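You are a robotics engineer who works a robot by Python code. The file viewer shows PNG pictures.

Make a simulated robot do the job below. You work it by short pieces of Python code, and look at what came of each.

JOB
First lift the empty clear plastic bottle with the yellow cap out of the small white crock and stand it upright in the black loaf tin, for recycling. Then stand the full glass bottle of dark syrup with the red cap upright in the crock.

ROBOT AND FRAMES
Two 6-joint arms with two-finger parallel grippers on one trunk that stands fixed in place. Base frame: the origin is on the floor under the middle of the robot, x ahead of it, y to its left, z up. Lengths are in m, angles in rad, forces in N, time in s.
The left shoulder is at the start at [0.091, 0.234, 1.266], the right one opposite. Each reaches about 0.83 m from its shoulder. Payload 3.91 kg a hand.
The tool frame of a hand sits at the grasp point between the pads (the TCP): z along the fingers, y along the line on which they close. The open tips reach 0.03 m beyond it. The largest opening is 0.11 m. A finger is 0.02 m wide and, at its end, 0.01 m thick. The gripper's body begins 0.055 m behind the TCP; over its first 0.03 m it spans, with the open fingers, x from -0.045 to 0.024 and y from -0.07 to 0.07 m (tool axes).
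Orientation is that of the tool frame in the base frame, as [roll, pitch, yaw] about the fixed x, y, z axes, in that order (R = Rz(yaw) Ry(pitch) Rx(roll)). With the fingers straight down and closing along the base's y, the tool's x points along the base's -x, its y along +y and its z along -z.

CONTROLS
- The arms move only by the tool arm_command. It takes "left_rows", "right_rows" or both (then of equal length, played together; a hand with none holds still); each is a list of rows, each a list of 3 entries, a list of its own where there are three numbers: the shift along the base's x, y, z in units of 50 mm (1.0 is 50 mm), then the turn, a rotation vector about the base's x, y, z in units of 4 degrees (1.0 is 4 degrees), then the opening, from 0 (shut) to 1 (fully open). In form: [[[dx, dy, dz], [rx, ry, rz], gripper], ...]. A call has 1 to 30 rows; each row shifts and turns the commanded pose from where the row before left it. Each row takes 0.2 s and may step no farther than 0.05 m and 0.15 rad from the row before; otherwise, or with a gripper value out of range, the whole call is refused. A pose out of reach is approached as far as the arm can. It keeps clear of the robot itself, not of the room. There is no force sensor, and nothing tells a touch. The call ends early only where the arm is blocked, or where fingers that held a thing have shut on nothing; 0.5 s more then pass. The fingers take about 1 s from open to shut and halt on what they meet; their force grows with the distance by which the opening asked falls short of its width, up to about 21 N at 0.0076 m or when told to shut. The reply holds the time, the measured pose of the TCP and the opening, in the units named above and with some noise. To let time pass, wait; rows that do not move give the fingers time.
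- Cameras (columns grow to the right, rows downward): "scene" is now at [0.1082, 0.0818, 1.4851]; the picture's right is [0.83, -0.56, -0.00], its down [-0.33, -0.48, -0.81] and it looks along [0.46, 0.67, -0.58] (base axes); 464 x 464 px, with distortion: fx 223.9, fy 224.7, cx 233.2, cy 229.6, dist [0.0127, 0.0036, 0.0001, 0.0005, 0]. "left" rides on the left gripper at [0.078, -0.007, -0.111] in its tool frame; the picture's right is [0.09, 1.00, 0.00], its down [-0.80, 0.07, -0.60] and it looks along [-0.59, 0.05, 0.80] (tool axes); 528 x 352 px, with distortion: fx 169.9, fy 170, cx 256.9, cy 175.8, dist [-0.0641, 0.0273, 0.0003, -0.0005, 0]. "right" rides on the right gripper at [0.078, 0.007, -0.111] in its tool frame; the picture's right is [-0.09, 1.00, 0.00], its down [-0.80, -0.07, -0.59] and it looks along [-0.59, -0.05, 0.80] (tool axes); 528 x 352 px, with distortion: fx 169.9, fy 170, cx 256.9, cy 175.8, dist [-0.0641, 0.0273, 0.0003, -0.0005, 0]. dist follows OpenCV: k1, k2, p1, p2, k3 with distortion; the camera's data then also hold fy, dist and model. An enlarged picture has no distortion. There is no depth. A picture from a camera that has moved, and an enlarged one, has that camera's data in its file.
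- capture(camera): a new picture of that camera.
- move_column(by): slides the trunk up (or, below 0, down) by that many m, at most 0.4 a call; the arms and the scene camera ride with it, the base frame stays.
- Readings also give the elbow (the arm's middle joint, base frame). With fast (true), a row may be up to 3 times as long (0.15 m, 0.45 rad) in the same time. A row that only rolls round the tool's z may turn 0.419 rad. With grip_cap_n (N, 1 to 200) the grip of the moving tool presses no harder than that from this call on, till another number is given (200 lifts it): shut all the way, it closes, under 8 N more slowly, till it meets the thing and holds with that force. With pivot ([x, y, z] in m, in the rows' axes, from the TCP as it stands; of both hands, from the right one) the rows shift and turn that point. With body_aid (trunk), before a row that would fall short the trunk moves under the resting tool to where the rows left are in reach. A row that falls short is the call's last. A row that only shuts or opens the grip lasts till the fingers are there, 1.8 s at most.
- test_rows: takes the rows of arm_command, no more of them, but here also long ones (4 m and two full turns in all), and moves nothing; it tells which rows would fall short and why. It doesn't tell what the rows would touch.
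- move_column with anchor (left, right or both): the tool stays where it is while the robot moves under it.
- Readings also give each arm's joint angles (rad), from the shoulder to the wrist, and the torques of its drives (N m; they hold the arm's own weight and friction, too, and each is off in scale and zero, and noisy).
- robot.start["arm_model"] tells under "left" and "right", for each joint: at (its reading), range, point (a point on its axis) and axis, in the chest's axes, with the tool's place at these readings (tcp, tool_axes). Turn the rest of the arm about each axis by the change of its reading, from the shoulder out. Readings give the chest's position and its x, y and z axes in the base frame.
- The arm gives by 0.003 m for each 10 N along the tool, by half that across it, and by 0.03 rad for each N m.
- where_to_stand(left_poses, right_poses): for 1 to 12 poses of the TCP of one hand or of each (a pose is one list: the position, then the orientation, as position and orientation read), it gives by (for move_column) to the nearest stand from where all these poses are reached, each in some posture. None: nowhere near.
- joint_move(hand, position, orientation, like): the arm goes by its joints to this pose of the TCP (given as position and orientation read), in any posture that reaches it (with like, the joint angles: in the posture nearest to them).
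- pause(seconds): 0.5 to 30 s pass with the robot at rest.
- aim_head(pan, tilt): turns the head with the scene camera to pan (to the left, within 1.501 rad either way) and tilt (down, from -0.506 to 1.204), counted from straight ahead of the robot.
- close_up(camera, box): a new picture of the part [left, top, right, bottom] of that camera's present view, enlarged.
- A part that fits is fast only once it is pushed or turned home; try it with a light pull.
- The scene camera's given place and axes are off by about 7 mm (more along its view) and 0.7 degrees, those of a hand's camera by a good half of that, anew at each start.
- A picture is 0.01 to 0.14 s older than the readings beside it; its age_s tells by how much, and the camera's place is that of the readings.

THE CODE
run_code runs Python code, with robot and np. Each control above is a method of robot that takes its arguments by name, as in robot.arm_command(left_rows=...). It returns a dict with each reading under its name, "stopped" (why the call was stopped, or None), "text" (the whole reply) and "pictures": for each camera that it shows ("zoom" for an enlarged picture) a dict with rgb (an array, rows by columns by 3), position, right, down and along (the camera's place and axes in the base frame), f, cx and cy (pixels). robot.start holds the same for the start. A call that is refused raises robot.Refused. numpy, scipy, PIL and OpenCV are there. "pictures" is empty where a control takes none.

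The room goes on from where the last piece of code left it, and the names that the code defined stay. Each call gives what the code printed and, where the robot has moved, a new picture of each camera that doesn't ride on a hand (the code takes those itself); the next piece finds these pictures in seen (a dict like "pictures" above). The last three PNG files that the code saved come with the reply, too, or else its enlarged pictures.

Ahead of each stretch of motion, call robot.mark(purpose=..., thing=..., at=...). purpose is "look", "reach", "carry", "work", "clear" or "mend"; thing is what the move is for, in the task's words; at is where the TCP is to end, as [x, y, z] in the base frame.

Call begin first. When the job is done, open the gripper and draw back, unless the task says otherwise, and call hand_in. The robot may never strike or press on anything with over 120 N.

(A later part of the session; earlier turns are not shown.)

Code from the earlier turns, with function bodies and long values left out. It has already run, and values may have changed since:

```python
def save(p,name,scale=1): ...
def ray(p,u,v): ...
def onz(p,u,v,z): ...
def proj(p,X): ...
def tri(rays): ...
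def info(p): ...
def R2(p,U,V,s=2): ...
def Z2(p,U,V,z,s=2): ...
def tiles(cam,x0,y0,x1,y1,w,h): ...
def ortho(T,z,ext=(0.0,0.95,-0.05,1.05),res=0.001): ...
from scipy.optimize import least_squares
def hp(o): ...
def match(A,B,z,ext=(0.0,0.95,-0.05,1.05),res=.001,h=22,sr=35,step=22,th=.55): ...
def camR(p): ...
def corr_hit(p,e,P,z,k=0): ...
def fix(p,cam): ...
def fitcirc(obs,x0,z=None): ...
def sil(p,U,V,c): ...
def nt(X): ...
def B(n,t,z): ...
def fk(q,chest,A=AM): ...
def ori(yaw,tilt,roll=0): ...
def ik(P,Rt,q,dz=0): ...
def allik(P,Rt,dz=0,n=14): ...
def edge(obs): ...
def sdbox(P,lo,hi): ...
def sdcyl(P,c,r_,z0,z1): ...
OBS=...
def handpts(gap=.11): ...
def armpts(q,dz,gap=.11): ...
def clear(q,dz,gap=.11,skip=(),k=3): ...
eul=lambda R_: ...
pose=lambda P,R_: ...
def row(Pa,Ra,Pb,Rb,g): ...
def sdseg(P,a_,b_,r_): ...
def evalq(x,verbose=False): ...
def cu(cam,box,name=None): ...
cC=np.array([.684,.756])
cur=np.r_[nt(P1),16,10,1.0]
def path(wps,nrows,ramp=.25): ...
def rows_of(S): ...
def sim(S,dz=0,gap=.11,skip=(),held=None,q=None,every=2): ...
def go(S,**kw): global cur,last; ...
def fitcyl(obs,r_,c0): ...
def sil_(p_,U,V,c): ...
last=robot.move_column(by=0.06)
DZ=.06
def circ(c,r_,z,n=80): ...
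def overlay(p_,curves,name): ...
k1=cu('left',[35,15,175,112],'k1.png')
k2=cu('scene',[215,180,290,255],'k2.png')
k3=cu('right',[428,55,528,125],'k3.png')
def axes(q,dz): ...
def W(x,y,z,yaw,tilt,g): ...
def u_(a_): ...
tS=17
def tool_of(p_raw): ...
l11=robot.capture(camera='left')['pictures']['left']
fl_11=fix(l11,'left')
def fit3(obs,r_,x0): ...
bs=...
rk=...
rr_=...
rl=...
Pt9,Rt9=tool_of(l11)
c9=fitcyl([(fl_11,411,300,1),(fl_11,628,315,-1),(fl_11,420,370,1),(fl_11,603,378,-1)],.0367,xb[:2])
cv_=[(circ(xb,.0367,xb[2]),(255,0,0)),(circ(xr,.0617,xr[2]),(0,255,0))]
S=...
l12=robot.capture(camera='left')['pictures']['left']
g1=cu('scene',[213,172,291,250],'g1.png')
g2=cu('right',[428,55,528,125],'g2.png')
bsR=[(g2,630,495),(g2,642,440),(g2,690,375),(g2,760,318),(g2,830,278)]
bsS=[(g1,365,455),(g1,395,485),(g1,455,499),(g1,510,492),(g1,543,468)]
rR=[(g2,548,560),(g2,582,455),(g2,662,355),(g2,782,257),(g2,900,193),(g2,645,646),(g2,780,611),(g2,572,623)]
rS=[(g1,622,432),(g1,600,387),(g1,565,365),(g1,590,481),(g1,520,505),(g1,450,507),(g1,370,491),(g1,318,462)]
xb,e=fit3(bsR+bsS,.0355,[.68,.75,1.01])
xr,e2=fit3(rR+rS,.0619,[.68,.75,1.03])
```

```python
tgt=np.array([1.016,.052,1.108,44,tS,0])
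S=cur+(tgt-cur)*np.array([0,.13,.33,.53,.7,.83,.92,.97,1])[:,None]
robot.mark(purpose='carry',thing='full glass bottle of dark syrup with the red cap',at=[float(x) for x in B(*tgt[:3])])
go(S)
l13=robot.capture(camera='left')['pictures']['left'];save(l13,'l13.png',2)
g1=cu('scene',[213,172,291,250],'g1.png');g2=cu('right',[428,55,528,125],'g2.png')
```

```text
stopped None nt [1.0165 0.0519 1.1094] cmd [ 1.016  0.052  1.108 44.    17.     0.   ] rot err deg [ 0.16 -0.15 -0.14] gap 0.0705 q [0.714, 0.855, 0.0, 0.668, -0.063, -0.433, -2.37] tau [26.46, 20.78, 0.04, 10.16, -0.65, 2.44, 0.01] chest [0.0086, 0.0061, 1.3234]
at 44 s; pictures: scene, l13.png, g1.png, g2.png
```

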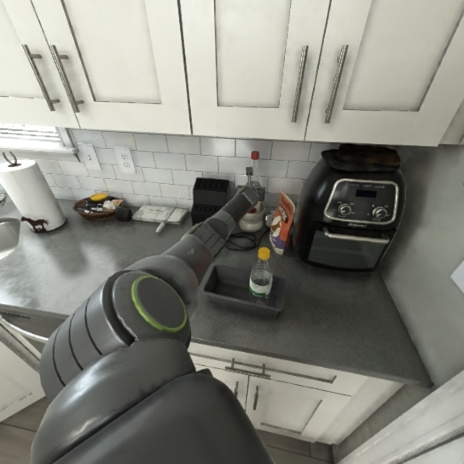

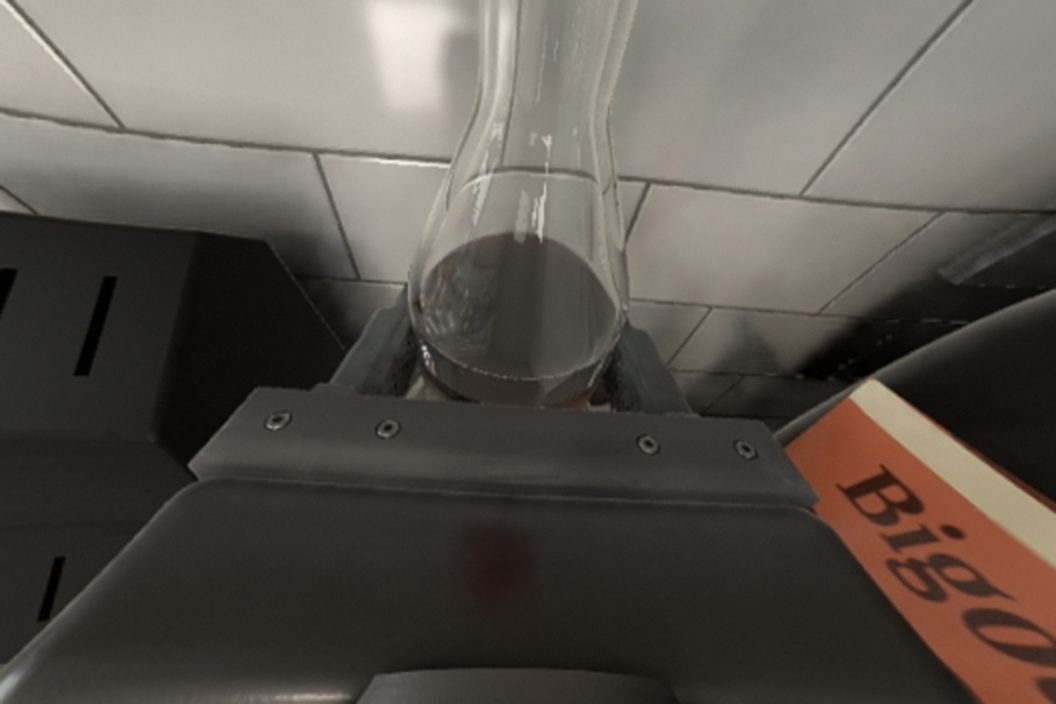

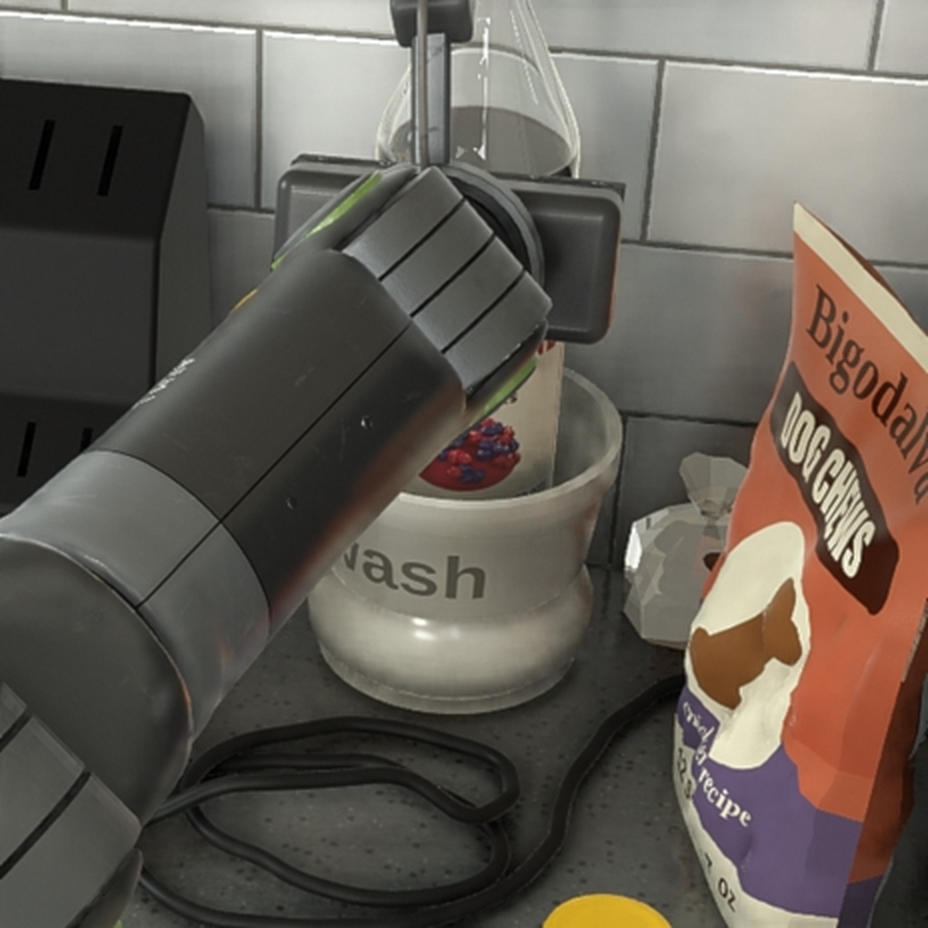

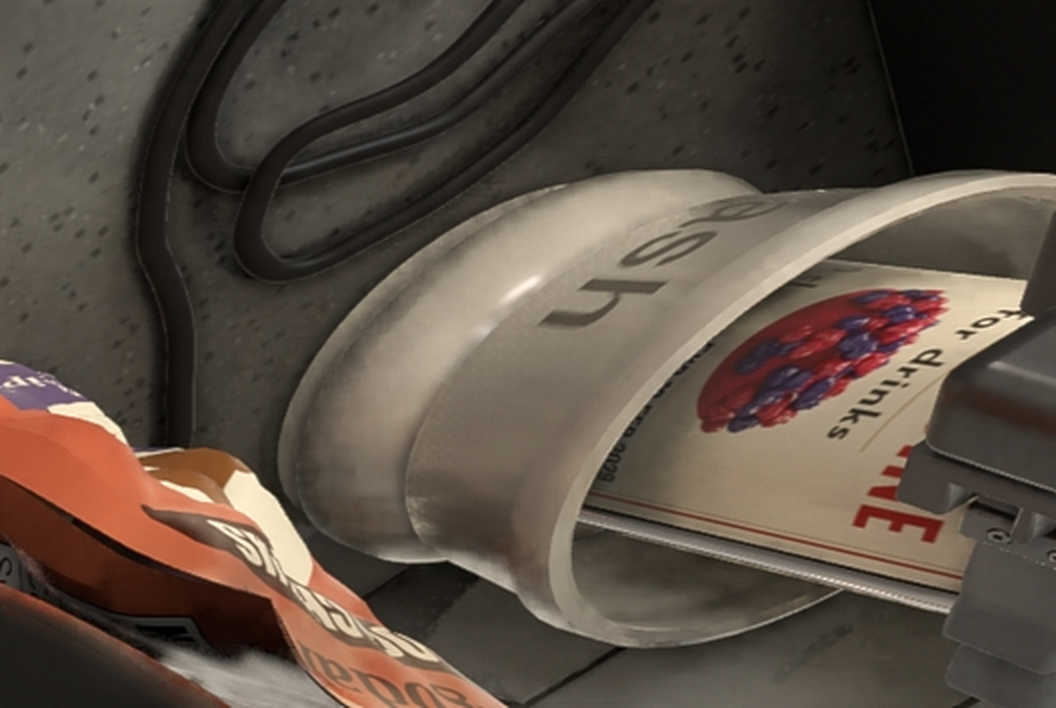

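```python
w=cur.copy();w[2]-=.003;w2=w.copy();w2[5]=.92
robot.mark(purpose='clear',thing='full glass bottle of dark syrup with the red cap',at=[float(x) for x in B(*w[:3])])
go(np.array([cur,w,w2]))
l14=robot.capture(camera='left')['pictures']['left'];save(l14,'l14.png',2);fl_14=fix(l14,'left')
g1=cu('scene',[190,125,320,255],'g1.png');g2=cu('right',[428,55,528,125],'g2.png')
cS=fitcyl([(fl_14,411,300,1),(fl_14,628,315,-1)],.0367,cC);cS=cC.copy()
OBS['syrup']=lambda P:np.minimum(sdcyl(P,cS,.037,.9,1.175),sdcyl(P,cS,.017,.9,1.275))
S=path([[.94,.053,1.122,44,tS,.92],[.87,.085,1.15,47,tS,.92],[.80,.15,1.165,54,tS,.92]],14,ramp=.4)
sim(S,DZ,gap=.102,every=1);print(robot.test_rows(left_rows=rows_of(S))['text'])
```

```text
stopped None nt [1.0171 0.0523 1.1064] cmd [ 1.016  0.052  1.105 44.    17.     0.92 ] rot err deg [ 0.03 -0.04 -0.09] gap 0.1015 q [0.726, 0.848, 0.0, 0.632, -0.073, -0.405, -2.367] tau [21.6, 16.67, -0.26, 6.3, -0.31, 0.88, -0.02] chest [0.0067, 0.0035, 1.3214]
0 [ 1.016  0.052  1.105 44.    17.   ] [ 0.77  0.84  0.53 -0.09 -0.36 -2.38] 0.0 [('syrup', 0.009), ('block', 0.035)] 
1 [ 1.012  0.052  1.106 44.    17.   ] [ 0.75  0.84  0.59 -0.08 -0.39 -2.37] 0.0 [('syrup', 0.009), ('block', 0.035)] 
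2 [ 1.001  0.052  1.107 44.    17.   ] [ 0.68  0.85  0.72 -0.07 -0.46 -2.35] 0.0 [('syrup', 0.009), ('block', 0.035)] 
3 [ 0.984  0.052  1.111 44.    17.   ] [ 0.59  0.86  0.88 -0.06 -0.55 -2.31] 0.0 [('syrup', 0.009), ('block', 0.036)] 
4 [ 0.963  0.052  1.116 44.    17.   ] [ 0.51  0.88  1.04 -0.05 -0.65 -2.27] 0.0 [('syrup', 0.015), ('bag', 0.037)] 
5 [ 0.94   0.053  1.122 44.    17.   ] [ 0.43  0.91  1.19 -0.04 -0.74 -2.22] 0.0 [('syrup', 0.028), ('bag', 0.038)] 
6 [ 0.917  0.058  1.131 44.441 17.   ] [ 0.35  0.95  1.34 -0.03 -0.83 -2.17] 0.0 [('block', 0.041), ('bag', 0.042)] 
7 [ 0.894  0.07   1.141 45.506 17.   ] [ 0.28  1.    1.46 -0.02 -0.91 -2.1 ] 0.0 [('block', 0.035), ('bag', 0.053)] 
8 [ 0.873  0.083  1.149 46.797 17.   ] [ 0.2   1.06  1.57 -0.   -0.99 -2.03] 0.0 [('block', 0.045), ('bag', 0.067)] 
9 [ 0.853  0.096  1.154 48.164 17.   ] [ 0.12  1.12  1.67  0.01 -1.05 -1.95] 0.0 [('block', 0.064), ('plastic', 0.068)] 
10 [ 0.835  0.112  1.159 49.769 17.   ] [ 0.04  1.19  1.75  0.02 -1.11 -1.85] 0.0 [('plastic', 0.07), ('cab', 0.071)] 
11 [ 0.82   0.126  1.162 51.385 17.   ] [-0.03  1.25  1.81  0.03 -1.15 -1.76] 0.0 [('cab', 0.07), ('plastic', 0.076)] 
12 [ 0.809  0.139  1.164 52.759 17.   ] [-0.1   1.31  1.85  0.04 -1.18 -1.67] 0.0 [('cab', 0.071), ('plastic', 0.081)] 
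13 [ 0.802  0.147  1.165 53.678 17.   ] [-0.14  1.36  1.87  0.05 -1.19 -1.61] 0.0 [('cab', 0.072), ('plastic', 0.085)] 
14 [ 0.8    0.15   1.165 54.    17.   ] [-0.16  1.37  1.88  0.05 -1.2  -1.59] 0.0 [('cab', 0.073), ('plastic', 0.086)] 
every row is in reach
at 45 s; pictures: scene, l14.png, g1.png, g2.png
```

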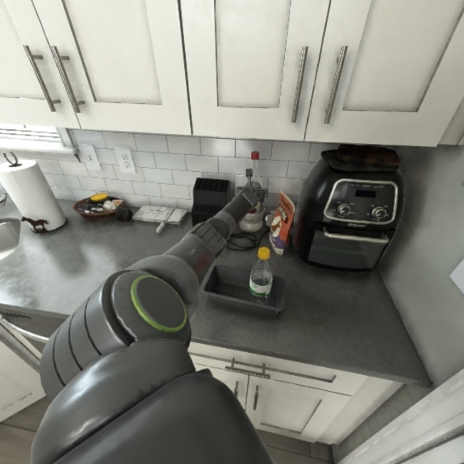

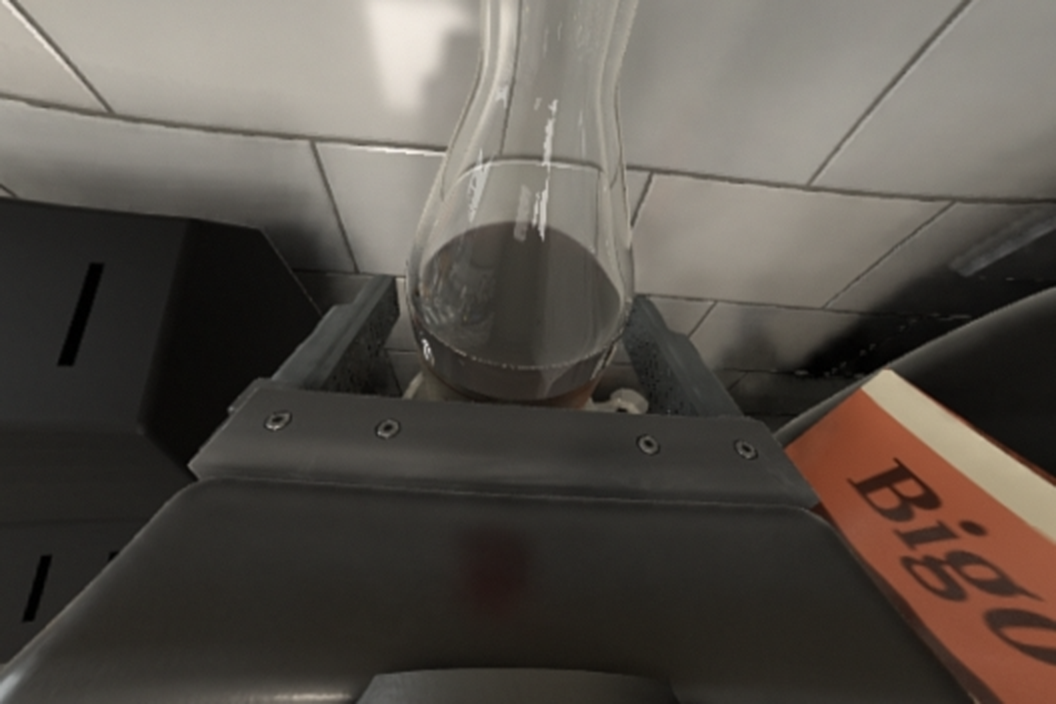

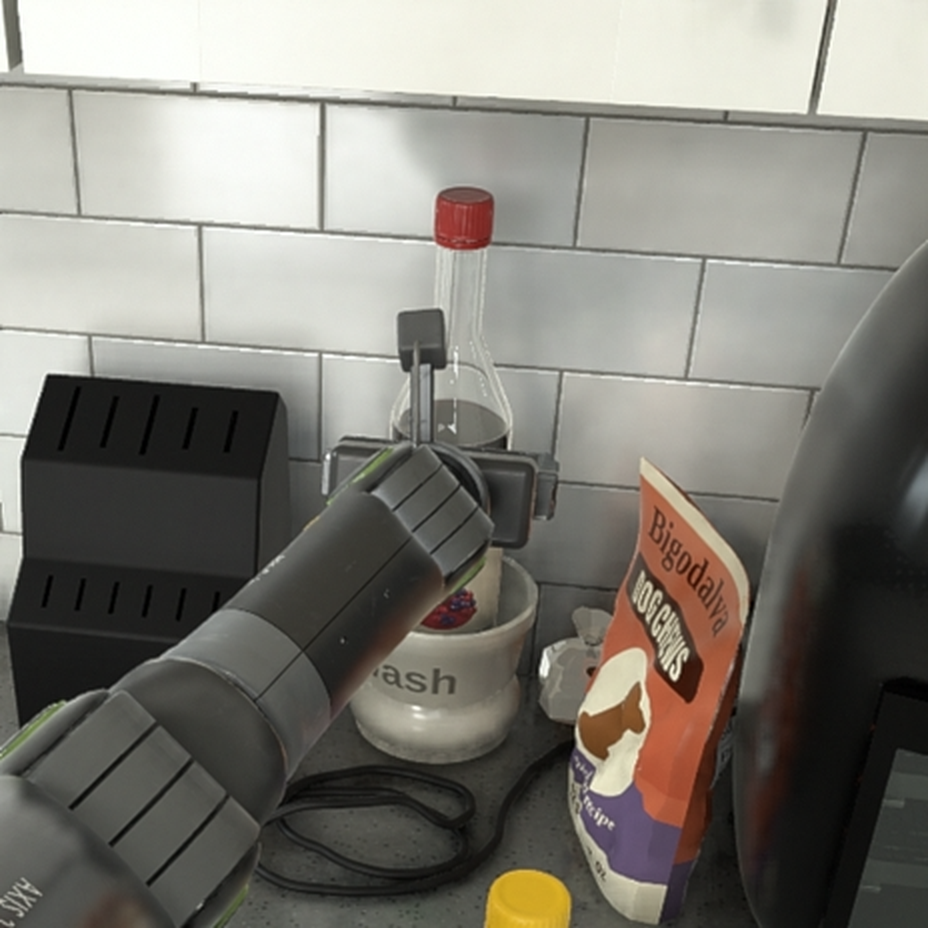

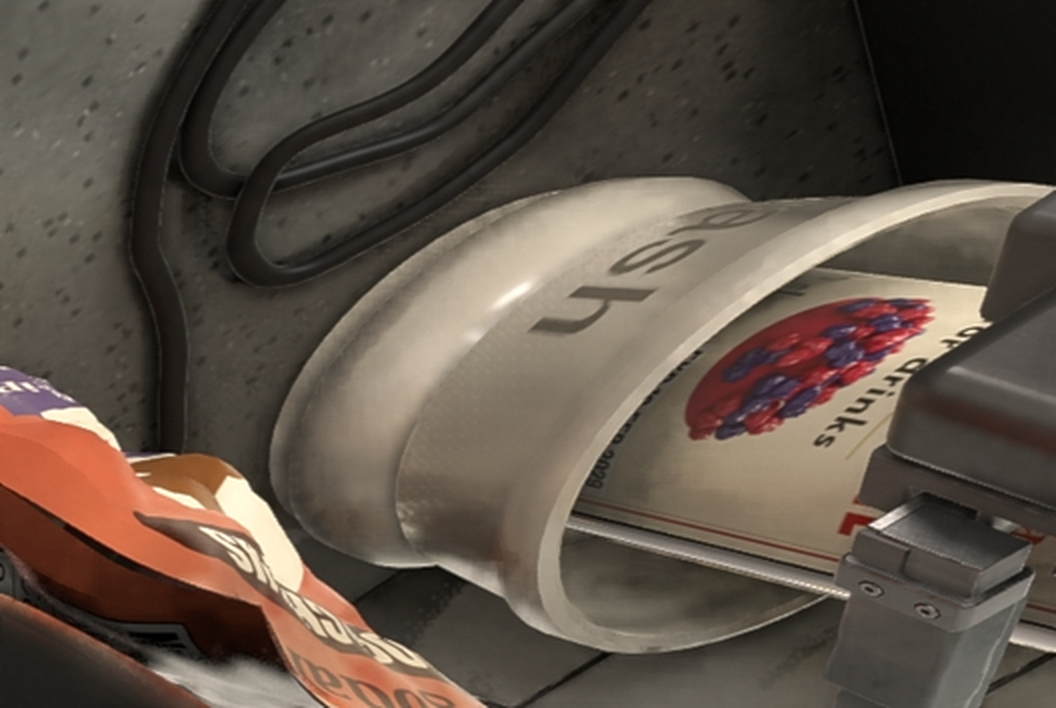

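```python
robot.mark(purpose='clear',thing='full glass bottle of dark syrup with the red cap',at=[float(x) for x in B(*S[-1,:3])])
go(S)
g1=cu('scene',[160,140,350,330],'g1.png');g2=cu('right',[300,0,528,152],'g2.png')
l15=robot.capture(camera='left')['pictures']['left'];save(l15,'l15.png',2)
```

```text
stopped None nt [0.7996 0.1509 1.1654] cmd [ 0.8    0.15   1.165 54.    17.     0.92 ] rot err deg [ 0.04  0.07 -0.29] gap 0.1015 q [-0.187, 1.4, 0.0, 1.904, 0.054, -1.206, -1.557] tau [7.82, 19.01, 0.06, 1.6, -0.79, 0.05, -0.07] chest [0.0044, 0.0035, 1.3232]
at 49 s; pictures: scene, g1.png, g2.png, l15.png
```

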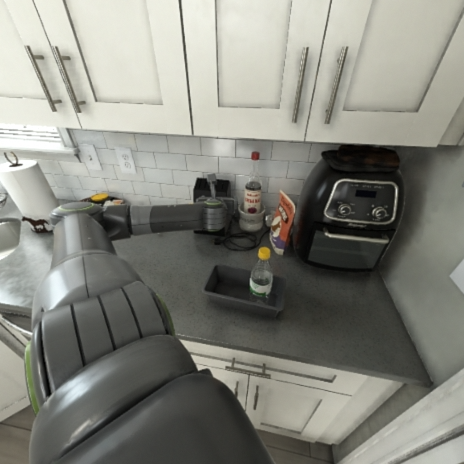

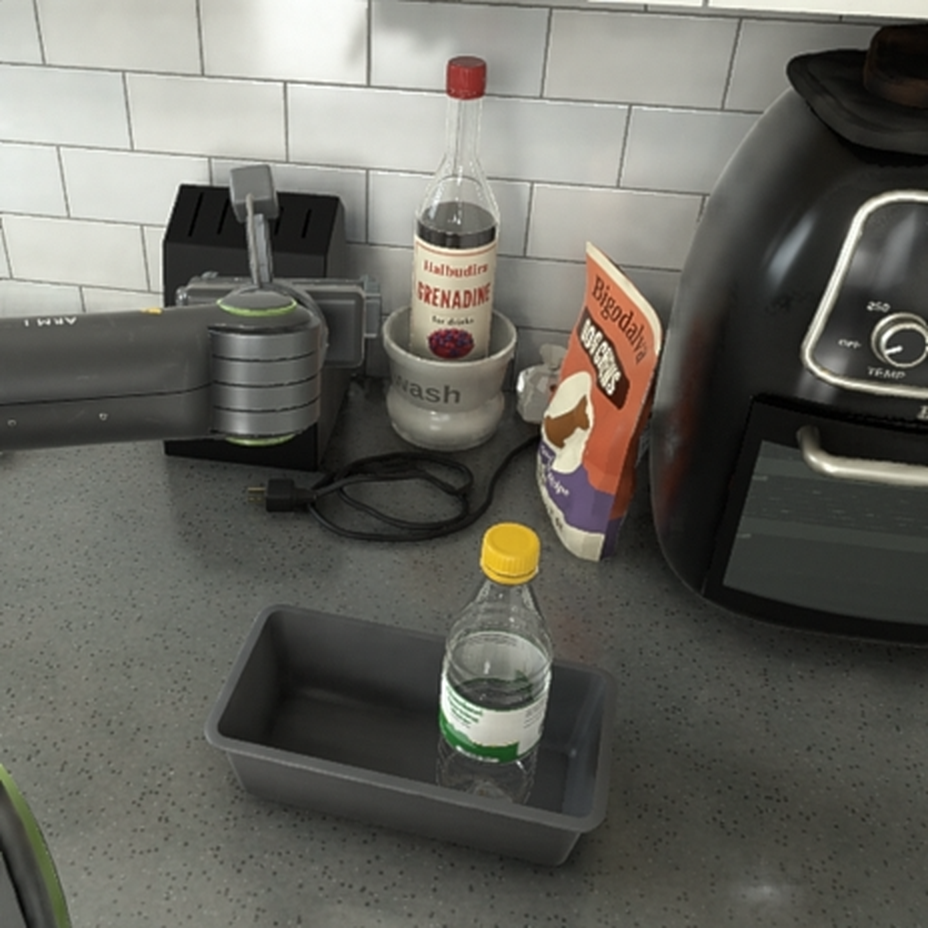

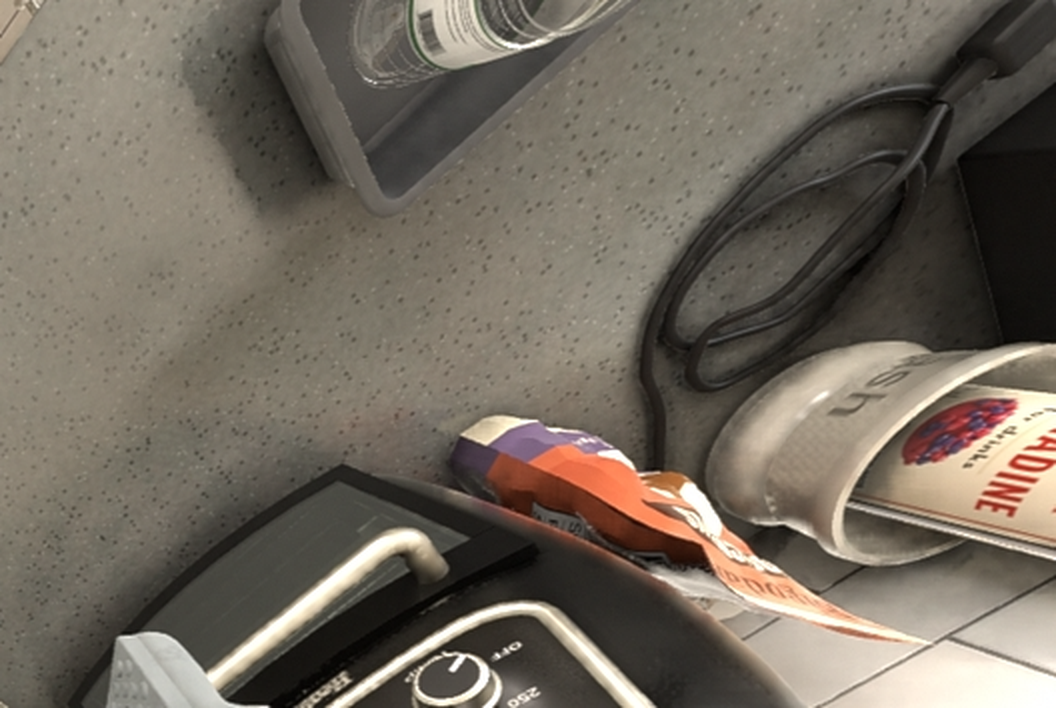

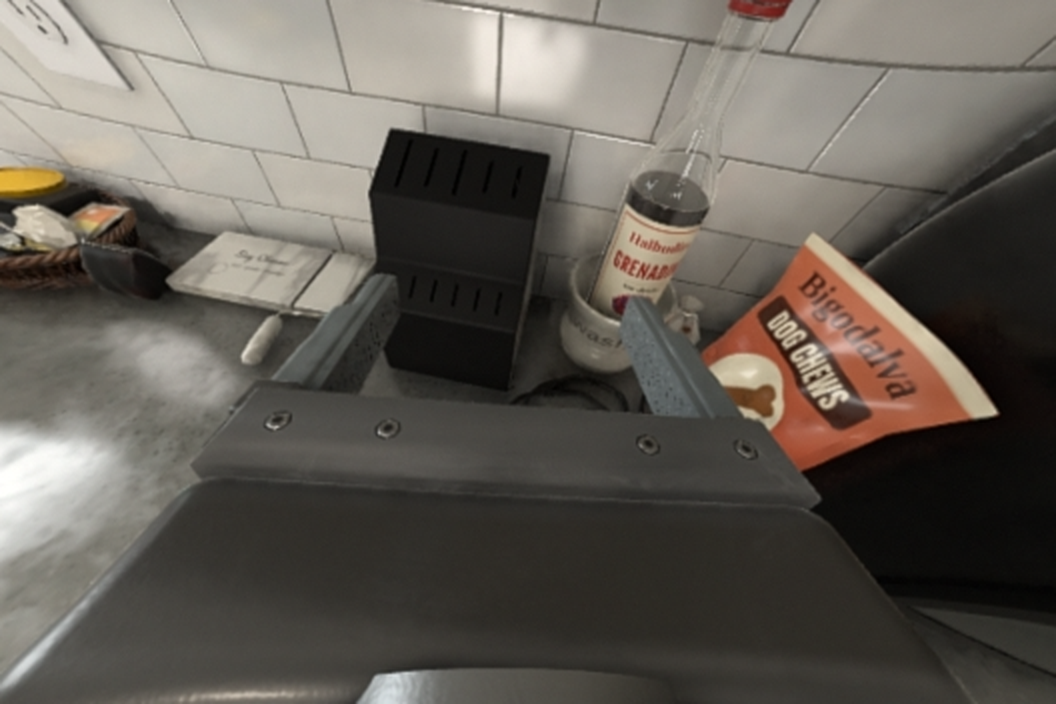

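Request:
hand_in()

```text
Handed in.
```

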